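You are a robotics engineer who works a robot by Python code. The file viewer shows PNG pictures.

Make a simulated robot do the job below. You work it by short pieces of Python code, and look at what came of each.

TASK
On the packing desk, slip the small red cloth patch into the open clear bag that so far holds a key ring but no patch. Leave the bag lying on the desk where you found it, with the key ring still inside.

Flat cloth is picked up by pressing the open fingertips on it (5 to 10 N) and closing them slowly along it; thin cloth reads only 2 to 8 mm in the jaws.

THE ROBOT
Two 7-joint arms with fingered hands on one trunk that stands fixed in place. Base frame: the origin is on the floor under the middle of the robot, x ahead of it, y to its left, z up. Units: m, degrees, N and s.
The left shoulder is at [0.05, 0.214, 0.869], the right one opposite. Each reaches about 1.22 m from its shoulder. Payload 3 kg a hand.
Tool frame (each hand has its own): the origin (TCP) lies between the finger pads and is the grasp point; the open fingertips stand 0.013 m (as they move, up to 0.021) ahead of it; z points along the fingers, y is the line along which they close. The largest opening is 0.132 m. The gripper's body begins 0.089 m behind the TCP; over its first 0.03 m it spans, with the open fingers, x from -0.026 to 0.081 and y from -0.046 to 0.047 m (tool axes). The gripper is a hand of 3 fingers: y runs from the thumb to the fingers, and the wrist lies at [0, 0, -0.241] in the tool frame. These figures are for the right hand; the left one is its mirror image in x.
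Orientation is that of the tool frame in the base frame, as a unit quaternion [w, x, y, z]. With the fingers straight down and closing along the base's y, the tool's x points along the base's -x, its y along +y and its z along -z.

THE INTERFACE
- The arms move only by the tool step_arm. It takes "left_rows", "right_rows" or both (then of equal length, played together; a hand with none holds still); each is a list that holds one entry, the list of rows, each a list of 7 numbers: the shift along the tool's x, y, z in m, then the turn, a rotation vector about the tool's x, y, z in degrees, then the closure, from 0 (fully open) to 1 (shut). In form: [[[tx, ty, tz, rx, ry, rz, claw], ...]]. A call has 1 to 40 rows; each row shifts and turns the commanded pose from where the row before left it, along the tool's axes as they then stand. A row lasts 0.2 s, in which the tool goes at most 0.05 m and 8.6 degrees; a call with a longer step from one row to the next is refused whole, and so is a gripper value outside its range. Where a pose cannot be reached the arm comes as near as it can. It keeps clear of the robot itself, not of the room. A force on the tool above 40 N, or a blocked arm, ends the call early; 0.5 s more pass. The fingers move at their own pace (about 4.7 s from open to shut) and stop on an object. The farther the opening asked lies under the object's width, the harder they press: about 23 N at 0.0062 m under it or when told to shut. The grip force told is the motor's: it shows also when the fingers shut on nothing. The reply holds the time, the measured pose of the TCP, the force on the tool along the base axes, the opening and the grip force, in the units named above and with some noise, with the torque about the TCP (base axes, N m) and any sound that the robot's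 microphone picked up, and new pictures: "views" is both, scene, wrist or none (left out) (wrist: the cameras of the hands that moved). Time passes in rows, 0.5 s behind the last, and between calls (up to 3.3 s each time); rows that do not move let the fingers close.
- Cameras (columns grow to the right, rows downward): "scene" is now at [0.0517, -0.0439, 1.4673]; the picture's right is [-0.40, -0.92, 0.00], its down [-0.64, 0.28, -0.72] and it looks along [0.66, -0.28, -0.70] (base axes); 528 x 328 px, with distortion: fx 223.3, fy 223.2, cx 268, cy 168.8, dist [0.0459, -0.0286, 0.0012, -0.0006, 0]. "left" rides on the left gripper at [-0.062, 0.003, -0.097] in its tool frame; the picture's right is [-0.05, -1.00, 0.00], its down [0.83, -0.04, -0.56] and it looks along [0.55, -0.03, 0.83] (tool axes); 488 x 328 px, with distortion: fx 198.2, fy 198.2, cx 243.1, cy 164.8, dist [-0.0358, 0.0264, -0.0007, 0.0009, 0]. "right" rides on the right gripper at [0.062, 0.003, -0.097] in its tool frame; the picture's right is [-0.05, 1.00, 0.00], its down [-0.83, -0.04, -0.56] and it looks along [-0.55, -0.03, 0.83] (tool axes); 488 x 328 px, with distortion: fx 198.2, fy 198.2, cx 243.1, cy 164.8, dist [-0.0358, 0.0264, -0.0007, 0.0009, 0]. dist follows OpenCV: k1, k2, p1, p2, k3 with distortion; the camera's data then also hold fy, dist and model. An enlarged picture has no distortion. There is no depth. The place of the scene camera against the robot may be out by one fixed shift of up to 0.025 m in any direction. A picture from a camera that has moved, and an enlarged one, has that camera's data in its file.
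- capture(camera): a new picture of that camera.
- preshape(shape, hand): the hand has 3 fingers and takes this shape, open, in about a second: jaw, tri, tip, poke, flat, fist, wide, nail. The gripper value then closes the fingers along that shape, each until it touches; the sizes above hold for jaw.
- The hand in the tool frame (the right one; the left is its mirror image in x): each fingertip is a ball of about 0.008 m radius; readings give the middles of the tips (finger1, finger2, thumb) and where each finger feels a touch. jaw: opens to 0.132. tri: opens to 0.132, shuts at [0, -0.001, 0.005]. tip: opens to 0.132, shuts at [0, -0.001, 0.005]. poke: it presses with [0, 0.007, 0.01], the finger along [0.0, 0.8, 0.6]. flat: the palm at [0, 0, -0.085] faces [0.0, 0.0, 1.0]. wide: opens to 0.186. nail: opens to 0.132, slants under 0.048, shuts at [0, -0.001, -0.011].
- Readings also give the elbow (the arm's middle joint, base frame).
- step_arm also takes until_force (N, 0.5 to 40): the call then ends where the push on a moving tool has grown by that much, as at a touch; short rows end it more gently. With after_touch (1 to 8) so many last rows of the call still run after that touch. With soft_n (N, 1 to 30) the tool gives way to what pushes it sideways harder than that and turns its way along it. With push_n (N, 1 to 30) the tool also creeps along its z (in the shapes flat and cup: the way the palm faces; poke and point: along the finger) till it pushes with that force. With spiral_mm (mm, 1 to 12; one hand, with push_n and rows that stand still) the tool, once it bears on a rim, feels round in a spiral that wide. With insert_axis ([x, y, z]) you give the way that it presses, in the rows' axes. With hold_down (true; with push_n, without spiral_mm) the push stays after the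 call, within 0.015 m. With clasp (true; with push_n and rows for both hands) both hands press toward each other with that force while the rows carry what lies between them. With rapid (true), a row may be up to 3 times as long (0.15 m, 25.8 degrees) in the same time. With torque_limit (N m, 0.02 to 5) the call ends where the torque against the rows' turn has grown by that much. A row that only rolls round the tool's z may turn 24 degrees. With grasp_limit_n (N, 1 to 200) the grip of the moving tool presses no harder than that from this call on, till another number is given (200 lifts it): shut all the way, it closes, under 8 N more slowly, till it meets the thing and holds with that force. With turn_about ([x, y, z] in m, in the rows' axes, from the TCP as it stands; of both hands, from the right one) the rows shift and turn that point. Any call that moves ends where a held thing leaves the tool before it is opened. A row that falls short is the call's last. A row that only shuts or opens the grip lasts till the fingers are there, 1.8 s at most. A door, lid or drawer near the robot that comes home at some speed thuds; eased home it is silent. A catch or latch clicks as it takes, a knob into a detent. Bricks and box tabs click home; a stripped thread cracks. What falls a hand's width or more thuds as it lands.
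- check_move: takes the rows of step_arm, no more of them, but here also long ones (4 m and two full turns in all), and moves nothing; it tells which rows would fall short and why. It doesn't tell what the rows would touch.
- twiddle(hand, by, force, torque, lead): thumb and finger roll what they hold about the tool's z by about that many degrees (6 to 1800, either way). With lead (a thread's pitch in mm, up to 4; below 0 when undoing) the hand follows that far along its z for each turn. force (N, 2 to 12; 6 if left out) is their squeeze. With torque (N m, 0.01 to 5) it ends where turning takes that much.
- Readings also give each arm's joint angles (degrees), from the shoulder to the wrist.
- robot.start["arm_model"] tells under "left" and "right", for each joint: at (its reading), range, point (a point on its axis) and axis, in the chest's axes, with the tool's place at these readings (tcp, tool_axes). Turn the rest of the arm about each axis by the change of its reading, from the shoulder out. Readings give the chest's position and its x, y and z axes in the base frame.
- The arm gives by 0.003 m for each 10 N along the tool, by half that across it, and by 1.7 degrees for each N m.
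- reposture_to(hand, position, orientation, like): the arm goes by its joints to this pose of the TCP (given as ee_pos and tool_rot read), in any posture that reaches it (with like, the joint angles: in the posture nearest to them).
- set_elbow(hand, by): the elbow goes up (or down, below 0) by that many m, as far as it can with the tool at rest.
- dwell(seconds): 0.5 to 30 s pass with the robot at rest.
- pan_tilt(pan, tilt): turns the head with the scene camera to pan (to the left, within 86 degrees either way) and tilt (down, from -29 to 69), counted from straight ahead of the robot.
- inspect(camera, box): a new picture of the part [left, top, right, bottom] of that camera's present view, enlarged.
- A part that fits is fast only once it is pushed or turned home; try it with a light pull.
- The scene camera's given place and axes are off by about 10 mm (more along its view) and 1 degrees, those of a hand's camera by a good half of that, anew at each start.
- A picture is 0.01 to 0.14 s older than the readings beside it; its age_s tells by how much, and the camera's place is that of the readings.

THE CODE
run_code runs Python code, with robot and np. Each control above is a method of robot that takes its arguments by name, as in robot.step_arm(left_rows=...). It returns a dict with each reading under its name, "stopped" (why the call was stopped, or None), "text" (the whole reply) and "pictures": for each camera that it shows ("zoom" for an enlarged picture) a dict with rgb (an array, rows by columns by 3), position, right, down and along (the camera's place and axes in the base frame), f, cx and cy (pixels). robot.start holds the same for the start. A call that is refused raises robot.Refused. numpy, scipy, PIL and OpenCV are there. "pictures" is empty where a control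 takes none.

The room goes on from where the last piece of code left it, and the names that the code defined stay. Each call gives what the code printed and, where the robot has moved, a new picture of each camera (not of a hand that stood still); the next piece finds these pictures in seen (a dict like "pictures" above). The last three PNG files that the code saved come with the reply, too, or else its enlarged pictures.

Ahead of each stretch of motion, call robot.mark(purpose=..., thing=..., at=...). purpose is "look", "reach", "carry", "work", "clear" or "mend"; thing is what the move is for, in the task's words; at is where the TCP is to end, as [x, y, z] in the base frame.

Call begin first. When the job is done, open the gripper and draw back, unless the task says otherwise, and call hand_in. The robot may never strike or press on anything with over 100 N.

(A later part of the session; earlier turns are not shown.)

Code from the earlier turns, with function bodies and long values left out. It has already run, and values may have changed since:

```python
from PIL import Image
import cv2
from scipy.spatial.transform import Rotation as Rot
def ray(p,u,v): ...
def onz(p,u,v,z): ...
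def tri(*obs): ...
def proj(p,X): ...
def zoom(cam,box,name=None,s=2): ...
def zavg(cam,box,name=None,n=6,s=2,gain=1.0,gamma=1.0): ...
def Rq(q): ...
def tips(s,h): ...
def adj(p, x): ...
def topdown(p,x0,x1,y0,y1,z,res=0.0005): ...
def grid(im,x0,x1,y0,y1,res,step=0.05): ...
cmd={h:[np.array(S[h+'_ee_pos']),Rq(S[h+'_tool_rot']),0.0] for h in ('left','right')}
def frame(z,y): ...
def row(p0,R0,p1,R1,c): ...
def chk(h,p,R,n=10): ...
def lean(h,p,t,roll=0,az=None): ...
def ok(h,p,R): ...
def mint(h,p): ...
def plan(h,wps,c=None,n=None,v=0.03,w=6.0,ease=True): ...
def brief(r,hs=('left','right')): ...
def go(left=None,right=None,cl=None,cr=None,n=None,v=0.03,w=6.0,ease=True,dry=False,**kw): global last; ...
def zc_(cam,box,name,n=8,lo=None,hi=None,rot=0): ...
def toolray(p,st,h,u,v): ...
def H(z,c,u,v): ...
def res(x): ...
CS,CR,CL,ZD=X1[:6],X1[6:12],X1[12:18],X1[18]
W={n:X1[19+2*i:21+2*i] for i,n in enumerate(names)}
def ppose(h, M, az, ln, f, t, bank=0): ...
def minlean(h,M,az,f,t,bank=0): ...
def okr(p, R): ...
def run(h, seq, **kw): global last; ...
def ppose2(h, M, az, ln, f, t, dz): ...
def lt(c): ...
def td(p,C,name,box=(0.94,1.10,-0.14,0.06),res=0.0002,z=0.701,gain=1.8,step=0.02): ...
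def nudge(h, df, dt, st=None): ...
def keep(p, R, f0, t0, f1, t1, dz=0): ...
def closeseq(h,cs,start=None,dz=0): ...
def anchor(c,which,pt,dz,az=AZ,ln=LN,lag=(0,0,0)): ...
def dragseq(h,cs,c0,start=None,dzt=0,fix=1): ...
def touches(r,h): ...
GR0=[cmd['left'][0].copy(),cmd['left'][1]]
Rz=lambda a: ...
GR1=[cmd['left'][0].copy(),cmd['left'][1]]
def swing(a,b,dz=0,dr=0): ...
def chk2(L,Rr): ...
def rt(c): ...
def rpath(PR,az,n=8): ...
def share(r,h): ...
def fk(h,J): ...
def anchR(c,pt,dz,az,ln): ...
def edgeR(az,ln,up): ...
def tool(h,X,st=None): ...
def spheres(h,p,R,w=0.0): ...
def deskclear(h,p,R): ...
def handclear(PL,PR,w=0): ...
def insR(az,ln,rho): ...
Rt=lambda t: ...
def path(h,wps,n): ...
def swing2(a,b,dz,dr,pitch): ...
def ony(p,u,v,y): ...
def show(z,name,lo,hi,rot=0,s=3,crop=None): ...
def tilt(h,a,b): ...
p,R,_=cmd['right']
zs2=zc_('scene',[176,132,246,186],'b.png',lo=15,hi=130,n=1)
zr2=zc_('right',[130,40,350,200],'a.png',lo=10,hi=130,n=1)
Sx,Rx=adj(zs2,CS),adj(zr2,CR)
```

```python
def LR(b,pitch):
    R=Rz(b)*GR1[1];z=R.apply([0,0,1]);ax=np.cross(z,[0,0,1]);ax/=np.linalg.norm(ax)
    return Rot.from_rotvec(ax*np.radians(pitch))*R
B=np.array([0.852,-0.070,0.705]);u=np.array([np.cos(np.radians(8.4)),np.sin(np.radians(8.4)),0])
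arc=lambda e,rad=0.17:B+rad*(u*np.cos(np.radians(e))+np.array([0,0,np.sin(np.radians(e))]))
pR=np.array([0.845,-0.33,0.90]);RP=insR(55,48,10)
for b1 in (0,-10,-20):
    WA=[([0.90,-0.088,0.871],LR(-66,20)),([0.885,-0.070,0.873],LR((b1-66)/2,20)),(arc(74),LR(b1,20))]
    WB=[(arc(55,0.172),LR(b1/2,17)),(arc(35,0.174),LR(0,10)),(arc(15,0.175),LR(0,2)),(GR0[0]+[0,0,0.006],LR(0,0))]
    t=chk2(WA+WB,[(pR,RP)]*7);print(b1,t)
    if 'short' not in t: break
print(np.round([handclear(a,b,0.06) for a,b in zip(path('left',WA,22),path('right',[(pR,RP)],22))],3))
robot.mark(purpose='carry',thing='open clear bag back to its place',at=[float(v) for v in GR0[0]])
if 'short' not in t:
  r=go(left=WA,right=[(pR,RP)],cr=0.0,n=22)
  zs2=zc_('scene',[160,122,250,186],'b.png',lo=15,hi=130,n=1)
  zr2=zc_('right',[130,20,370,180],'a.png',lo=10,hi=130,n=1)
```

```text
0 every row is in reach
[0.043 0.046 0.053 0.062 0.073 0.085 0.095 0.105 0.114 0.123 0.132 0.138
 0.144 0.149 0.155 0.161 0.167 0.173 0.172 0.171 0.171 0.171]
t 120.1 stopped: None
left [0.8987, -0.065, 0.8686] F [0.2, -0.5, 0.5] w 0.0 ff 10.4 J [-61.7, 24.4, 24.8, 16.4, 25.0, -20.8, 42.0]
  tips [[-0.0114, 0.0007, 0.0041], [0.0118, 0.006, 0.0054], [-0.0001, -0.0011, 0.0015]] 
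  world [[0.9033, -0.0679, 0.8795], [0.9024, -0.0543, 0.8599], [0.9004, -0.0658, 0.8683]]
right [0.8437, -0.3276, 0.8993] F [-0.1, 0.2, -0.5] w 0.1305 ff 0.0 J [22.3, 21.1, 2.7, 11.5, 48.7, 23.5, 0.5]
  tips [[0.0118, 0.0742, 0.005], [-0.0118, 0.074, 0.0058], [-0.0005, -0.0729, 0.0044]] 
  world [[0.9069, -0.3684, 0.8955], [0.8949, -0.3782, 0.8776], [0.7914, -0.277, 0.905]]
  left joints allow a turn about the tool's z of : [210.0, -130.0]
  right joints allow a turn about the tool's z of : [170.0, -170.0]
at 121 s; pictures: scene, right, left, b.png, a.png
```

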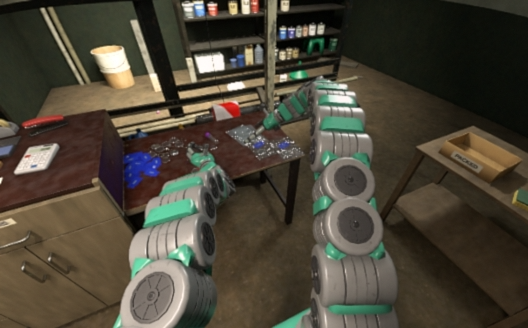

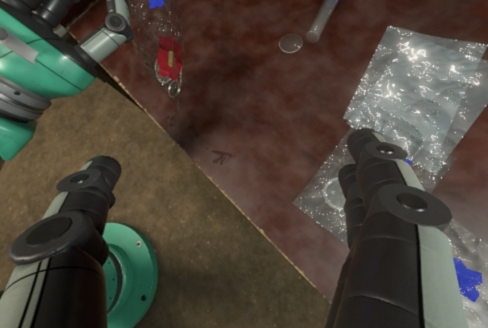

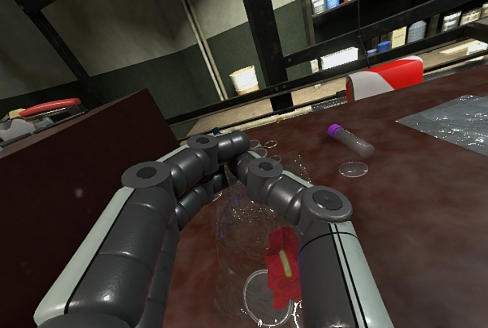

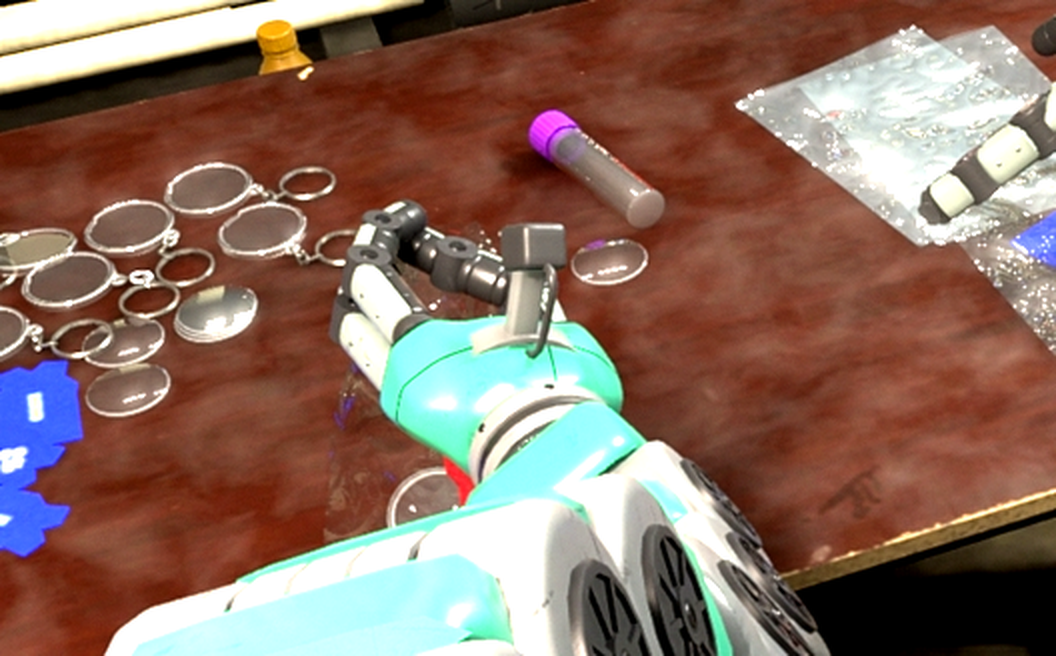

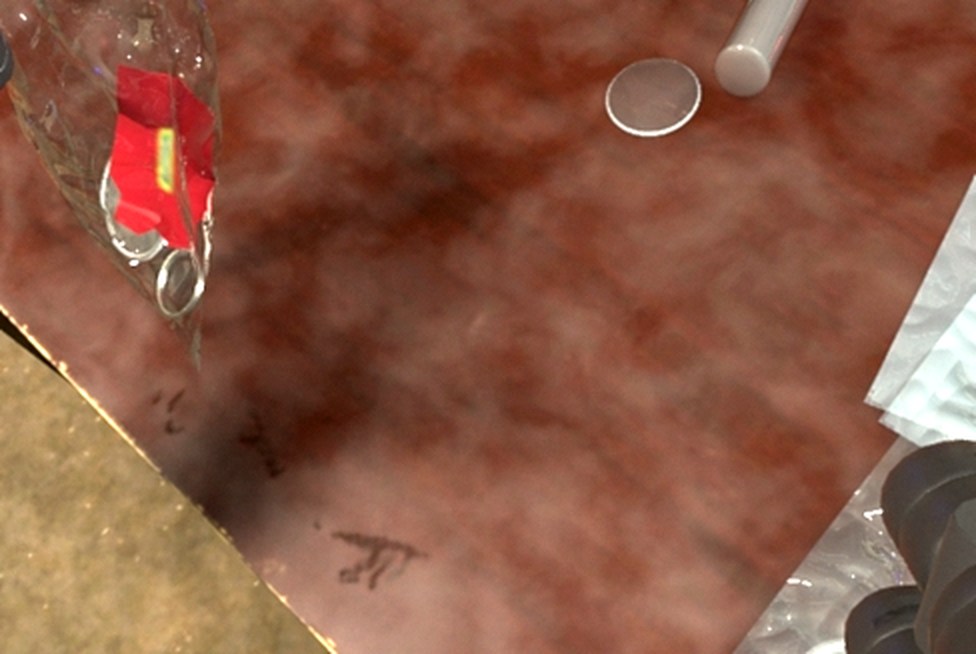

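```python
Sx,Rx,Lx=adj(zs2,CS),adj(zr2,CR),adj(seen['left'],CL)
print('corner',onz(Rx,198/2,372/2,0.701),onz(Rx,198/2,372/2,0.708))
print('disc',tri((Lx,270,298),(Rx,140/2,200/2),(Sx,435/2,507/2)))
print('patch',tri((Lx,286,263),(Rx,165/2,160/2)))
```

```text
corner [ 0.8456 -0.1117  0.701 ] [ 0.8456 -0.1175  0.708 ]
disc (array([ 0.8802, -0.0484,  0.7315]), [np.float64(0.003305408059578766), np.float64(0.0010453763589607014), np.float64(0.0042754549174093765)])
patch (array([ 0.8957, -0.0724,  0.7578]), [np.float64(0.0010117472728771936), np.float64(0.0010117472728770616)])
at 121 s; pictures: none, as the robot has not moved
```

```python
r=go(left=WB[:3],v=0.016,w=4)
zs2=zc_('scene',[160,130,250,186],'b.png',lo=15,hi=130,n=1)
zr2=zc_('right',[110,0,320,140],'a.png',lo=10,hi=130,n=1)
```

```text
t 124.5 stopped: None
left [1.0201, -0.046, 0.7496] F [-0.3, 0.6, 1.3] w 0.0 ff 10.3 J [-32.8, 32.1, 5.5, 5.8, 75.7, -10.1, 5.9]
  tips [[-0.0125, 0.0008, 0.0051], [0.0118, 0.006, 0.0054], [-0.0001, -0.0011, 0.0015]] 
  world [[1.0291, -0.0486, 0.7593], [1.0209, -0.0357, 0.7397], [1.0216, -0.0468, 0.7488]]
  left joints allow a turn about the tool's z of : [180.0, -200.0]
at 125 s; pictures: scene, left, b.png, a.png
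```

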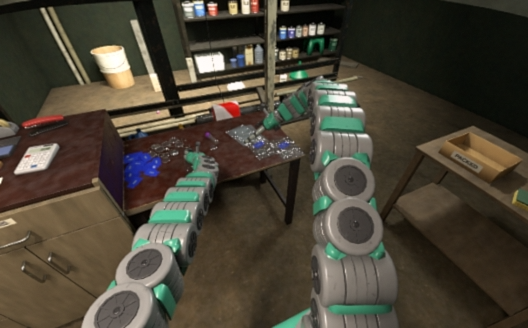

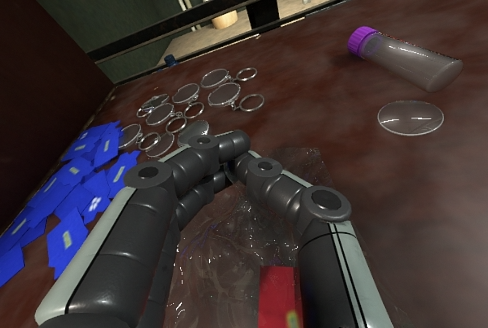

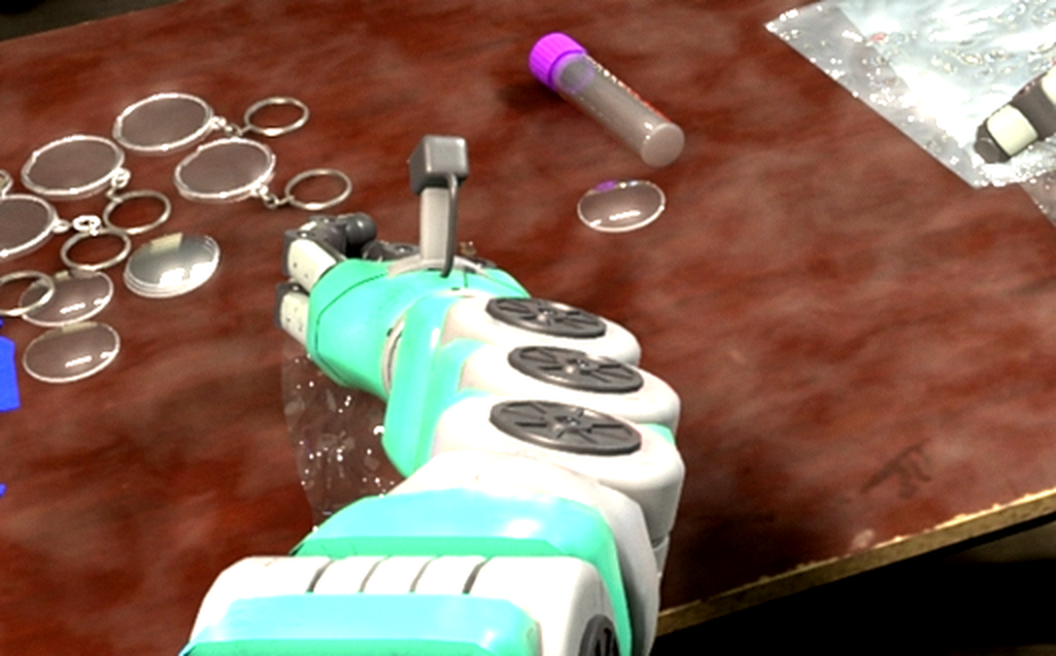

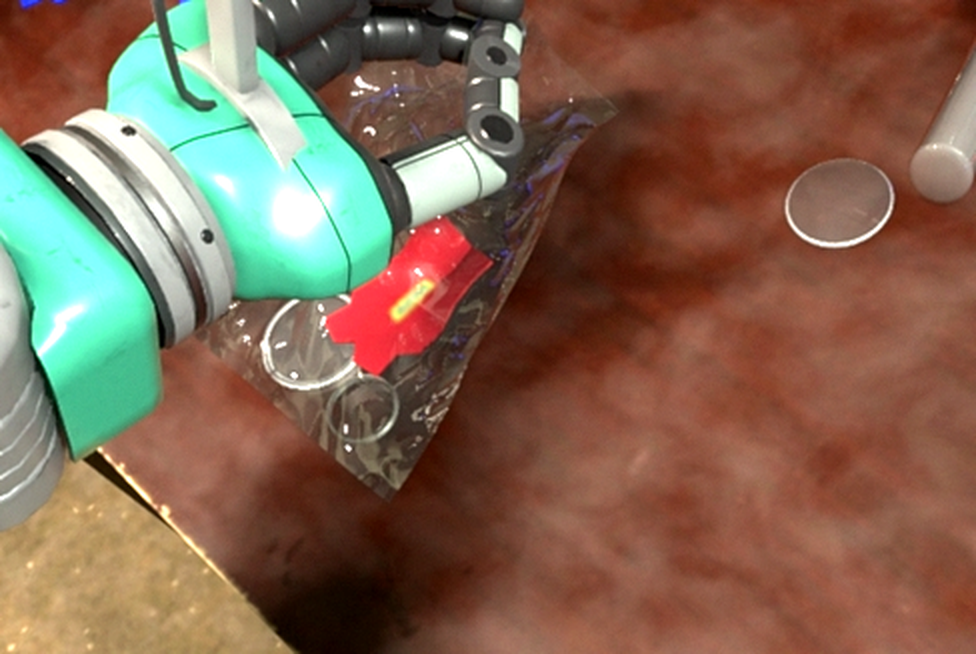

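```python
Rx=adj(zr2,CR)
a,b=onz(Rx,388/2,503/2,0.701),onz(Rx,200/2,342/2,0.701)
print(a,b,np.degrees(np.arctan2(-(b-a)[0],(b-a)[1])),W['b_nr'],'disc',onz(Rx,312/2,340/2,0.706),W['disc'],'lens',onz(Rx,840/2,203/2,0.7016),W['lens'])
```

```text
[ 0.8687 -0.1284  0.701 ] [ 0.861 -0.004  0.701] 3.5684728133898482 [ 0.8705 -0.1358] disc [ 0.8941 -0.049   0.706 ] [ 0.8963 -0.0344] lens [ 1.0772 -0.1686  0.7016] [ 1.081  -0.1693]
at 125 s; pictures: none, as the robot has not moved
```

```python
p=np.array([1.024,-0.047,0.729]);R=LR(0,-2)
r=go(left=[(p,R)],v=0.008)
robot.mark(purpose='clear',thing='open clear bag',at=[0.84,0.08,0.90])
r=run('left',[(p,R,c) for c in (0.96,0.92,0.88,0.84,0.80)]+[(p+[-0.002*i,0,0.004*i+0.0015*i*i],LR(-i,-2-1.5*i),0.80-0.04*i) for i in range(1,6)])
zr2=zc_('right',[110,0,320,140],'a.png',lo=10,hi=130,n=1)
```

```text
t 126.3 stopped: None
left [1.0242, -0.0484, 0.73] F [-0.3, 0.0, -0.2] w 0.0 ff 10.0 J [-26.1, 33.1, 1.0, 4.0, 90.1, -10.3, -8.1]
  tips [[-0.0125, 0.0008, 0.0051], [0.0118, 0.0062, 0.0068], [-0.0002, -0.0025, 0.0026]] 
  world [[1.0338, -0.0508, 0.7392], [1.0256, -0.0378, 0.7195], [1.0267, -0.0504, 0.7283]]
  left joints allow a turn about the tool's z of : [160.0, -210.0]
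t 130.4 stopped: None
left [1.0132, -0.0477, 0.7864] F [0.0, 0.3, -0.7] w 0.052 ff 0.0 J [-22.7, 28.5, 0.1, 7.7, 102.9, -8.1, -22.3]
  tips [[-0.0117, 0.034, 0.0057], [0.0127, 0.0337, 0.0048], [0.0, -0.0356, 0.004]] 
  world [[1.0274, -0.0194, 0.8043], [1.0149, -0.0114, 0.7849], [1.0129, -0.0808, 0.7727]]
  left joints allow a turn about the tool's z of : [150.0, -250.0]
at 130 s; pictures: scene, left, a.png
```

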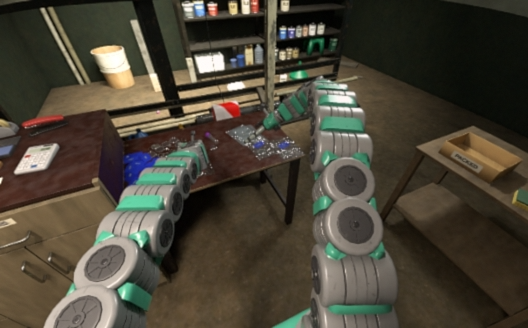

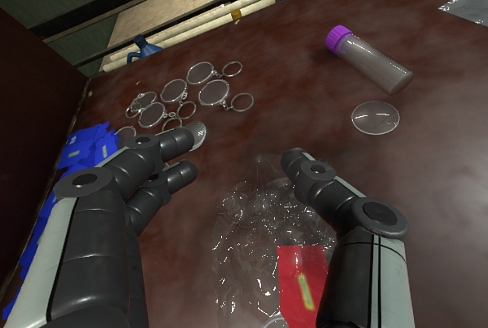

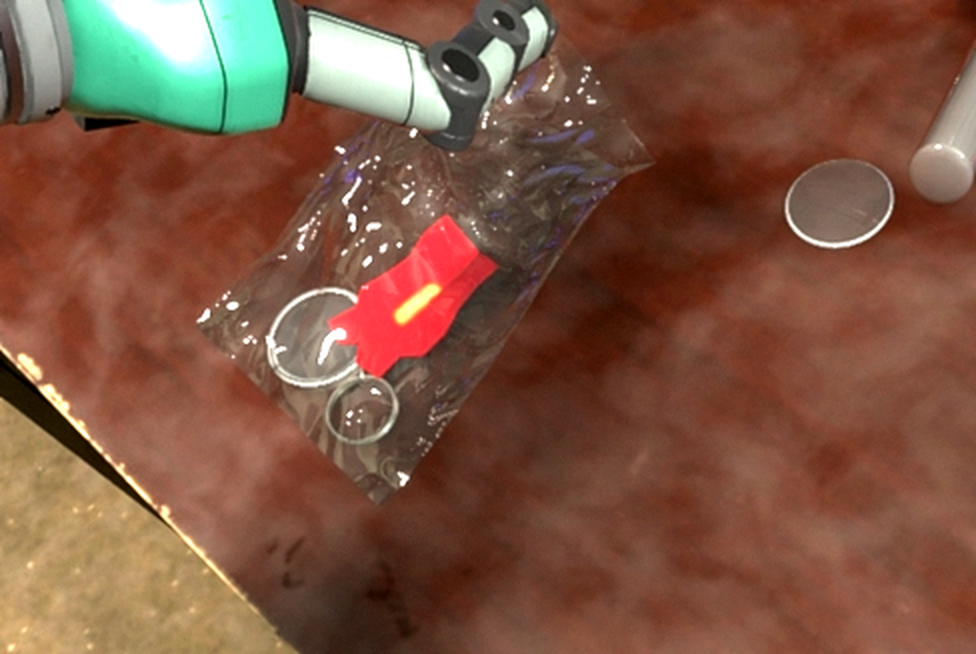

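```python
robot.mark(purpose='clear',thing='open clear bag',at=[0.86,0.10,0.95])
r=go(left=[([0.86,0.10,0.95],LR(-14,-32))],cl=0.0,n=15)
zs2=zavg('scene',[160,130,250,186],'b.png',gain=1.4,n=3)
zj2=zavg('scene',[110,100,290,212],n=2)
im=topdown(adj(zj2,CS),0.7,1.25,-0.5,0.3,0.7005,0.0007)
im=grid(np.clip(im*1.4,0,255).astype(np.uint8),0.7,1.25,-0.5,0.3,0.0007)
pts=np.array([[(0.3-W[k][1])/0.0007,(1.25-W[k][0])/0.0007] for k in ('b_nr','b_nl','b_fl','b_fr')]).astype(np.int32)
cv2.polylines(im,[pts],True,(255,255,0),1);Image.fromarray(im).save('c.png')
zr2=zc_('right',[135,0,275,115],'a.png',lo=10,hi=160,n=2)
```

```text
t 133.8 stopped: None
left [0.8595, 0.0983, 0.9494] F [0.5, -0.4, -0.1] w 0.1316 ff 0.1 J [-30.0, 13.8, 17.4, 17.0, 137.4, -10.3, -89.9]
  tips [[-0.012, 0.0739, 0.0045], [0.0123, 0.0737, 0.0055], [0.0003, -0.0745, 0.0043]] 
  world [[0.8976, 0.1594, 0.9703], [0.8812, 0.1697, 0.9556], [0.8348, 0.0312, 0.9281]]
  left joints allow a turn about the tool's z of : [80.0, -270.0]
at 134 s; pictures: scene, left, b.png, c.png, a.png
```

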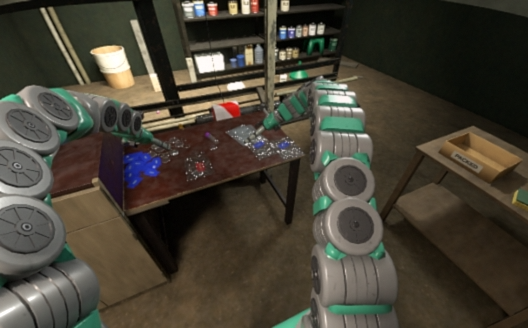

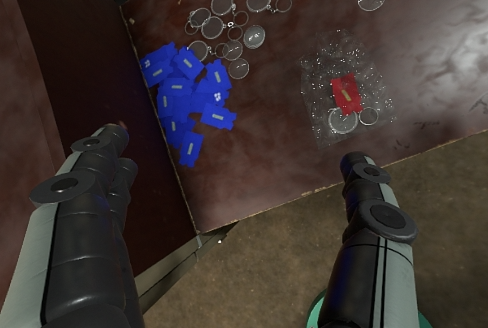

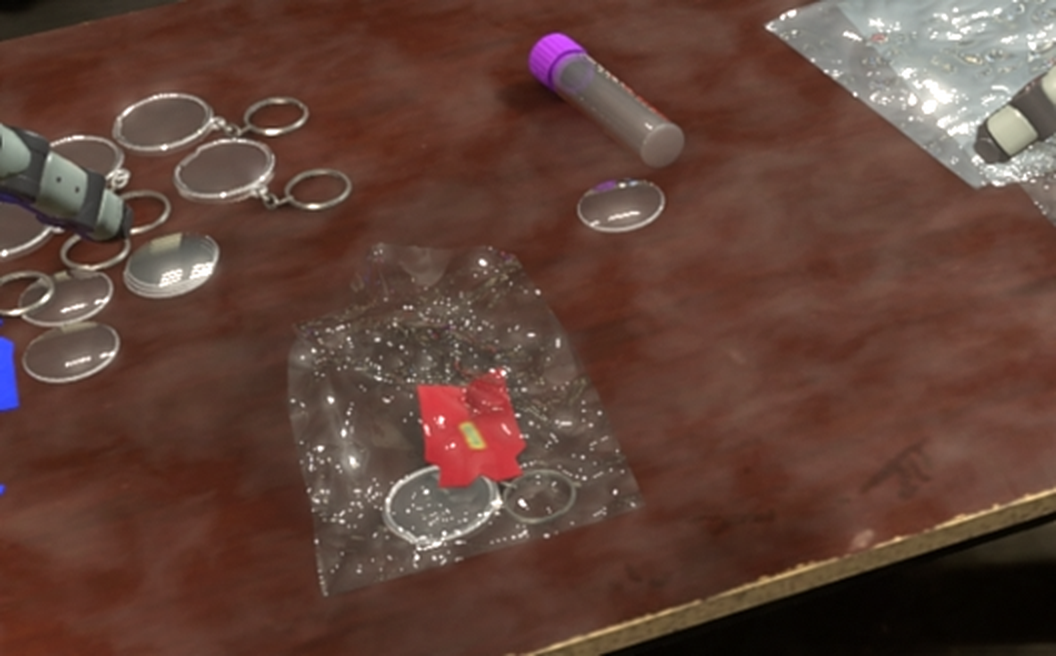

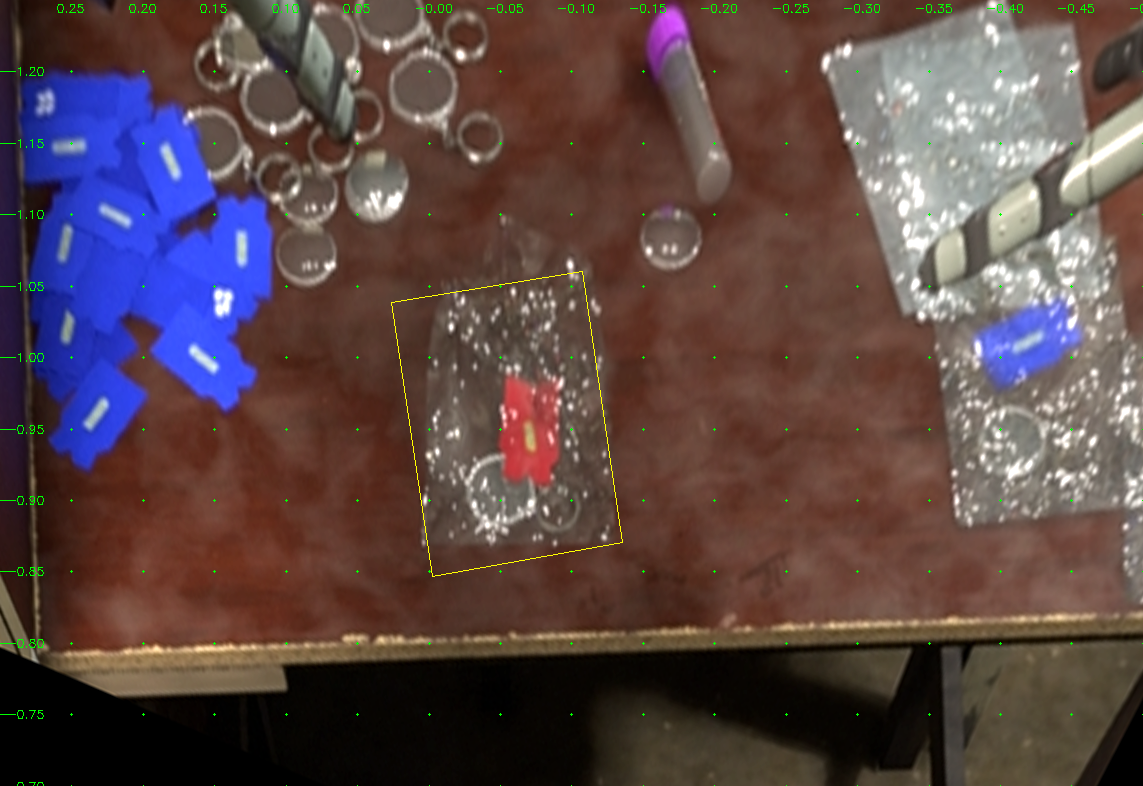

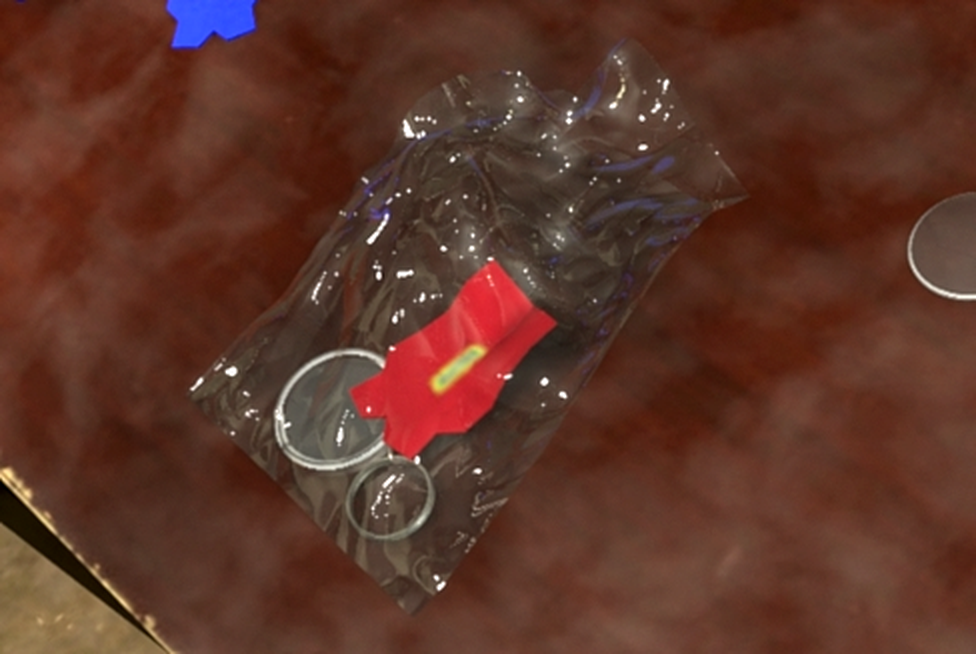

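```python
Sx,Rx=adj(zs2,CS),adj(zr2,CR)
print('apex',tri((Sx,378/2,243/2),(Rx,628/2,38/2)))
print('right corner',tri((Sx,517/2,254/2),(Rx,750/2,197/2)))
print('left corner',tri((Sx,293/2,326/2),(Rx,460/2,75/2)))
print('patch rear',tri((Sx,418/2,385/2),(Rx,493/2,261/2)),tri((Sx,503/2,369/2),(Rx,557/2,322/2)),'tip',tri((Sx,441/2,487/2),(Rx,350/2,390/2)))
print('bottom corner',tri((Sx,644/2,508/2),(Rx,415/2,617/2)))
zl2=zc_('left',[280,15,420,155],'a.png',lo=15,hi=150,n=3)
zs3=zc_('scene',[178,145,222,184],'b.png',lo=15,hi=130,n=3)
```

```text
apex (array([ 1.039 , -0.0558,  0.7423]), [np.float64(0.0007638709160123527), np.float64(0.0007638709160121208)])
right corner (array([ 1.0333, -0.1136,  0.7224]), [np.float64(0.0007566221160214345), np.float64(0.0007566221160213423)])
left corner (array([ 1.0009, -0.012 ,  0.7363]), [np.float64(0.0016000455960522122), np.float64(0.0016000455960521757)])
patch rear (array([ 0.9683, -0.0554,  0.7142]), [np.float64(0.0009149220046371547), np.float64(0.0009149220046373239)]) (array([ 0.9657, -0.0918,  0.714 ]), [np.float64(0.00032296893356499725), np.float64(0.00032296893356528874)]) tip (array([ 0.9039, -0.0523,  0.7106]), [np.float64(0.00012076789025168234), np.float64(0.00012076789025180828)])
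bottom corner (array([ 0.866 , -0.1293,  0.703 ]), [np.float64(0.00010538865756696885), np.float64(0.00010538865756695125)])
at 134 s; pictures: a.png, b.png
```

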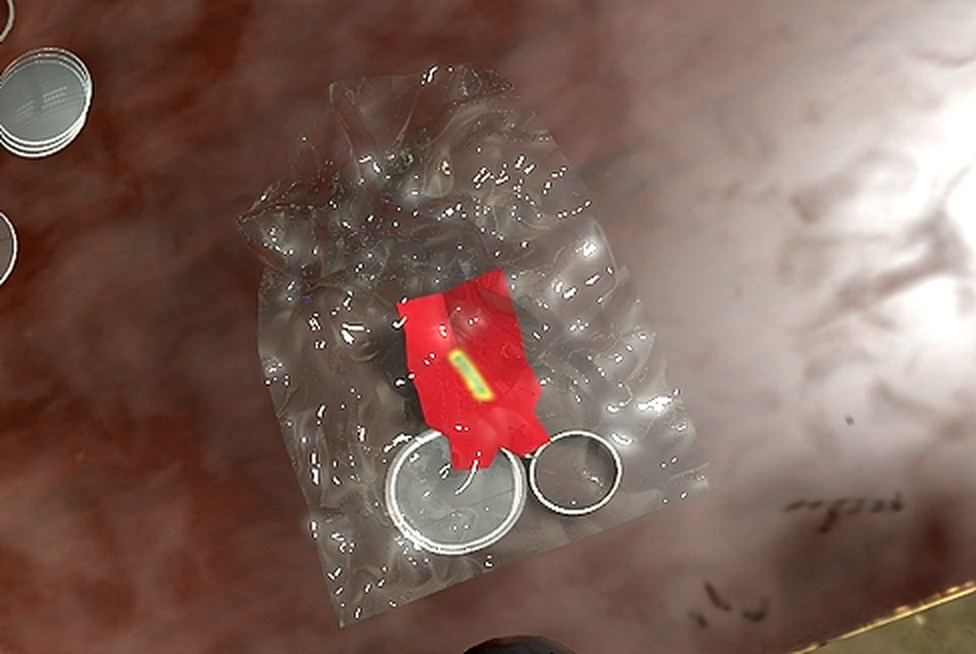

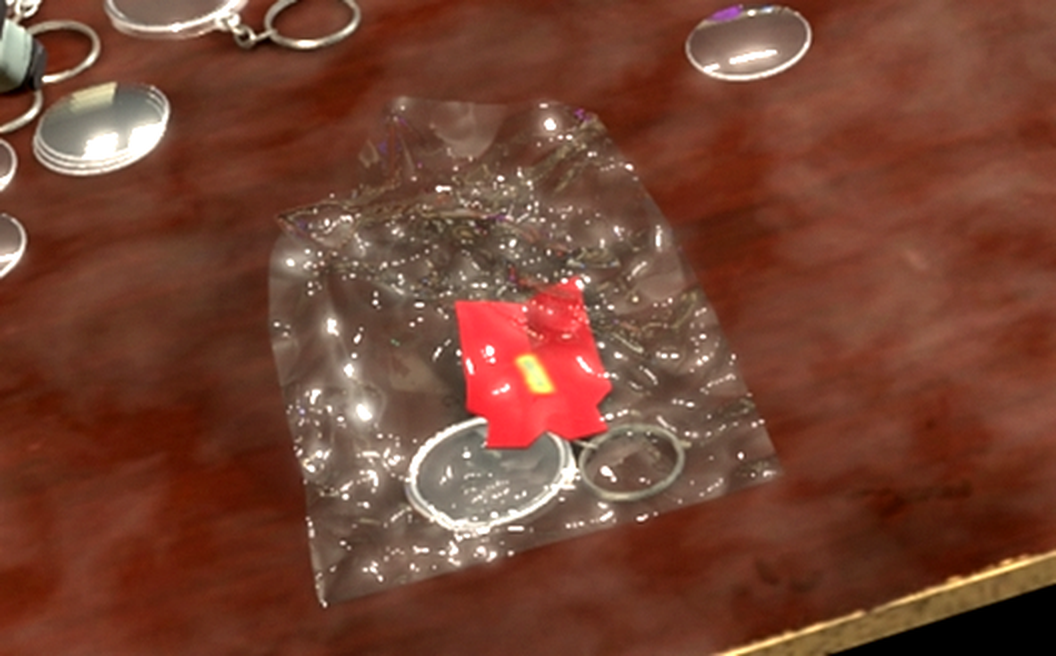

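Request:
hand_in()

```text
Handed in.
```

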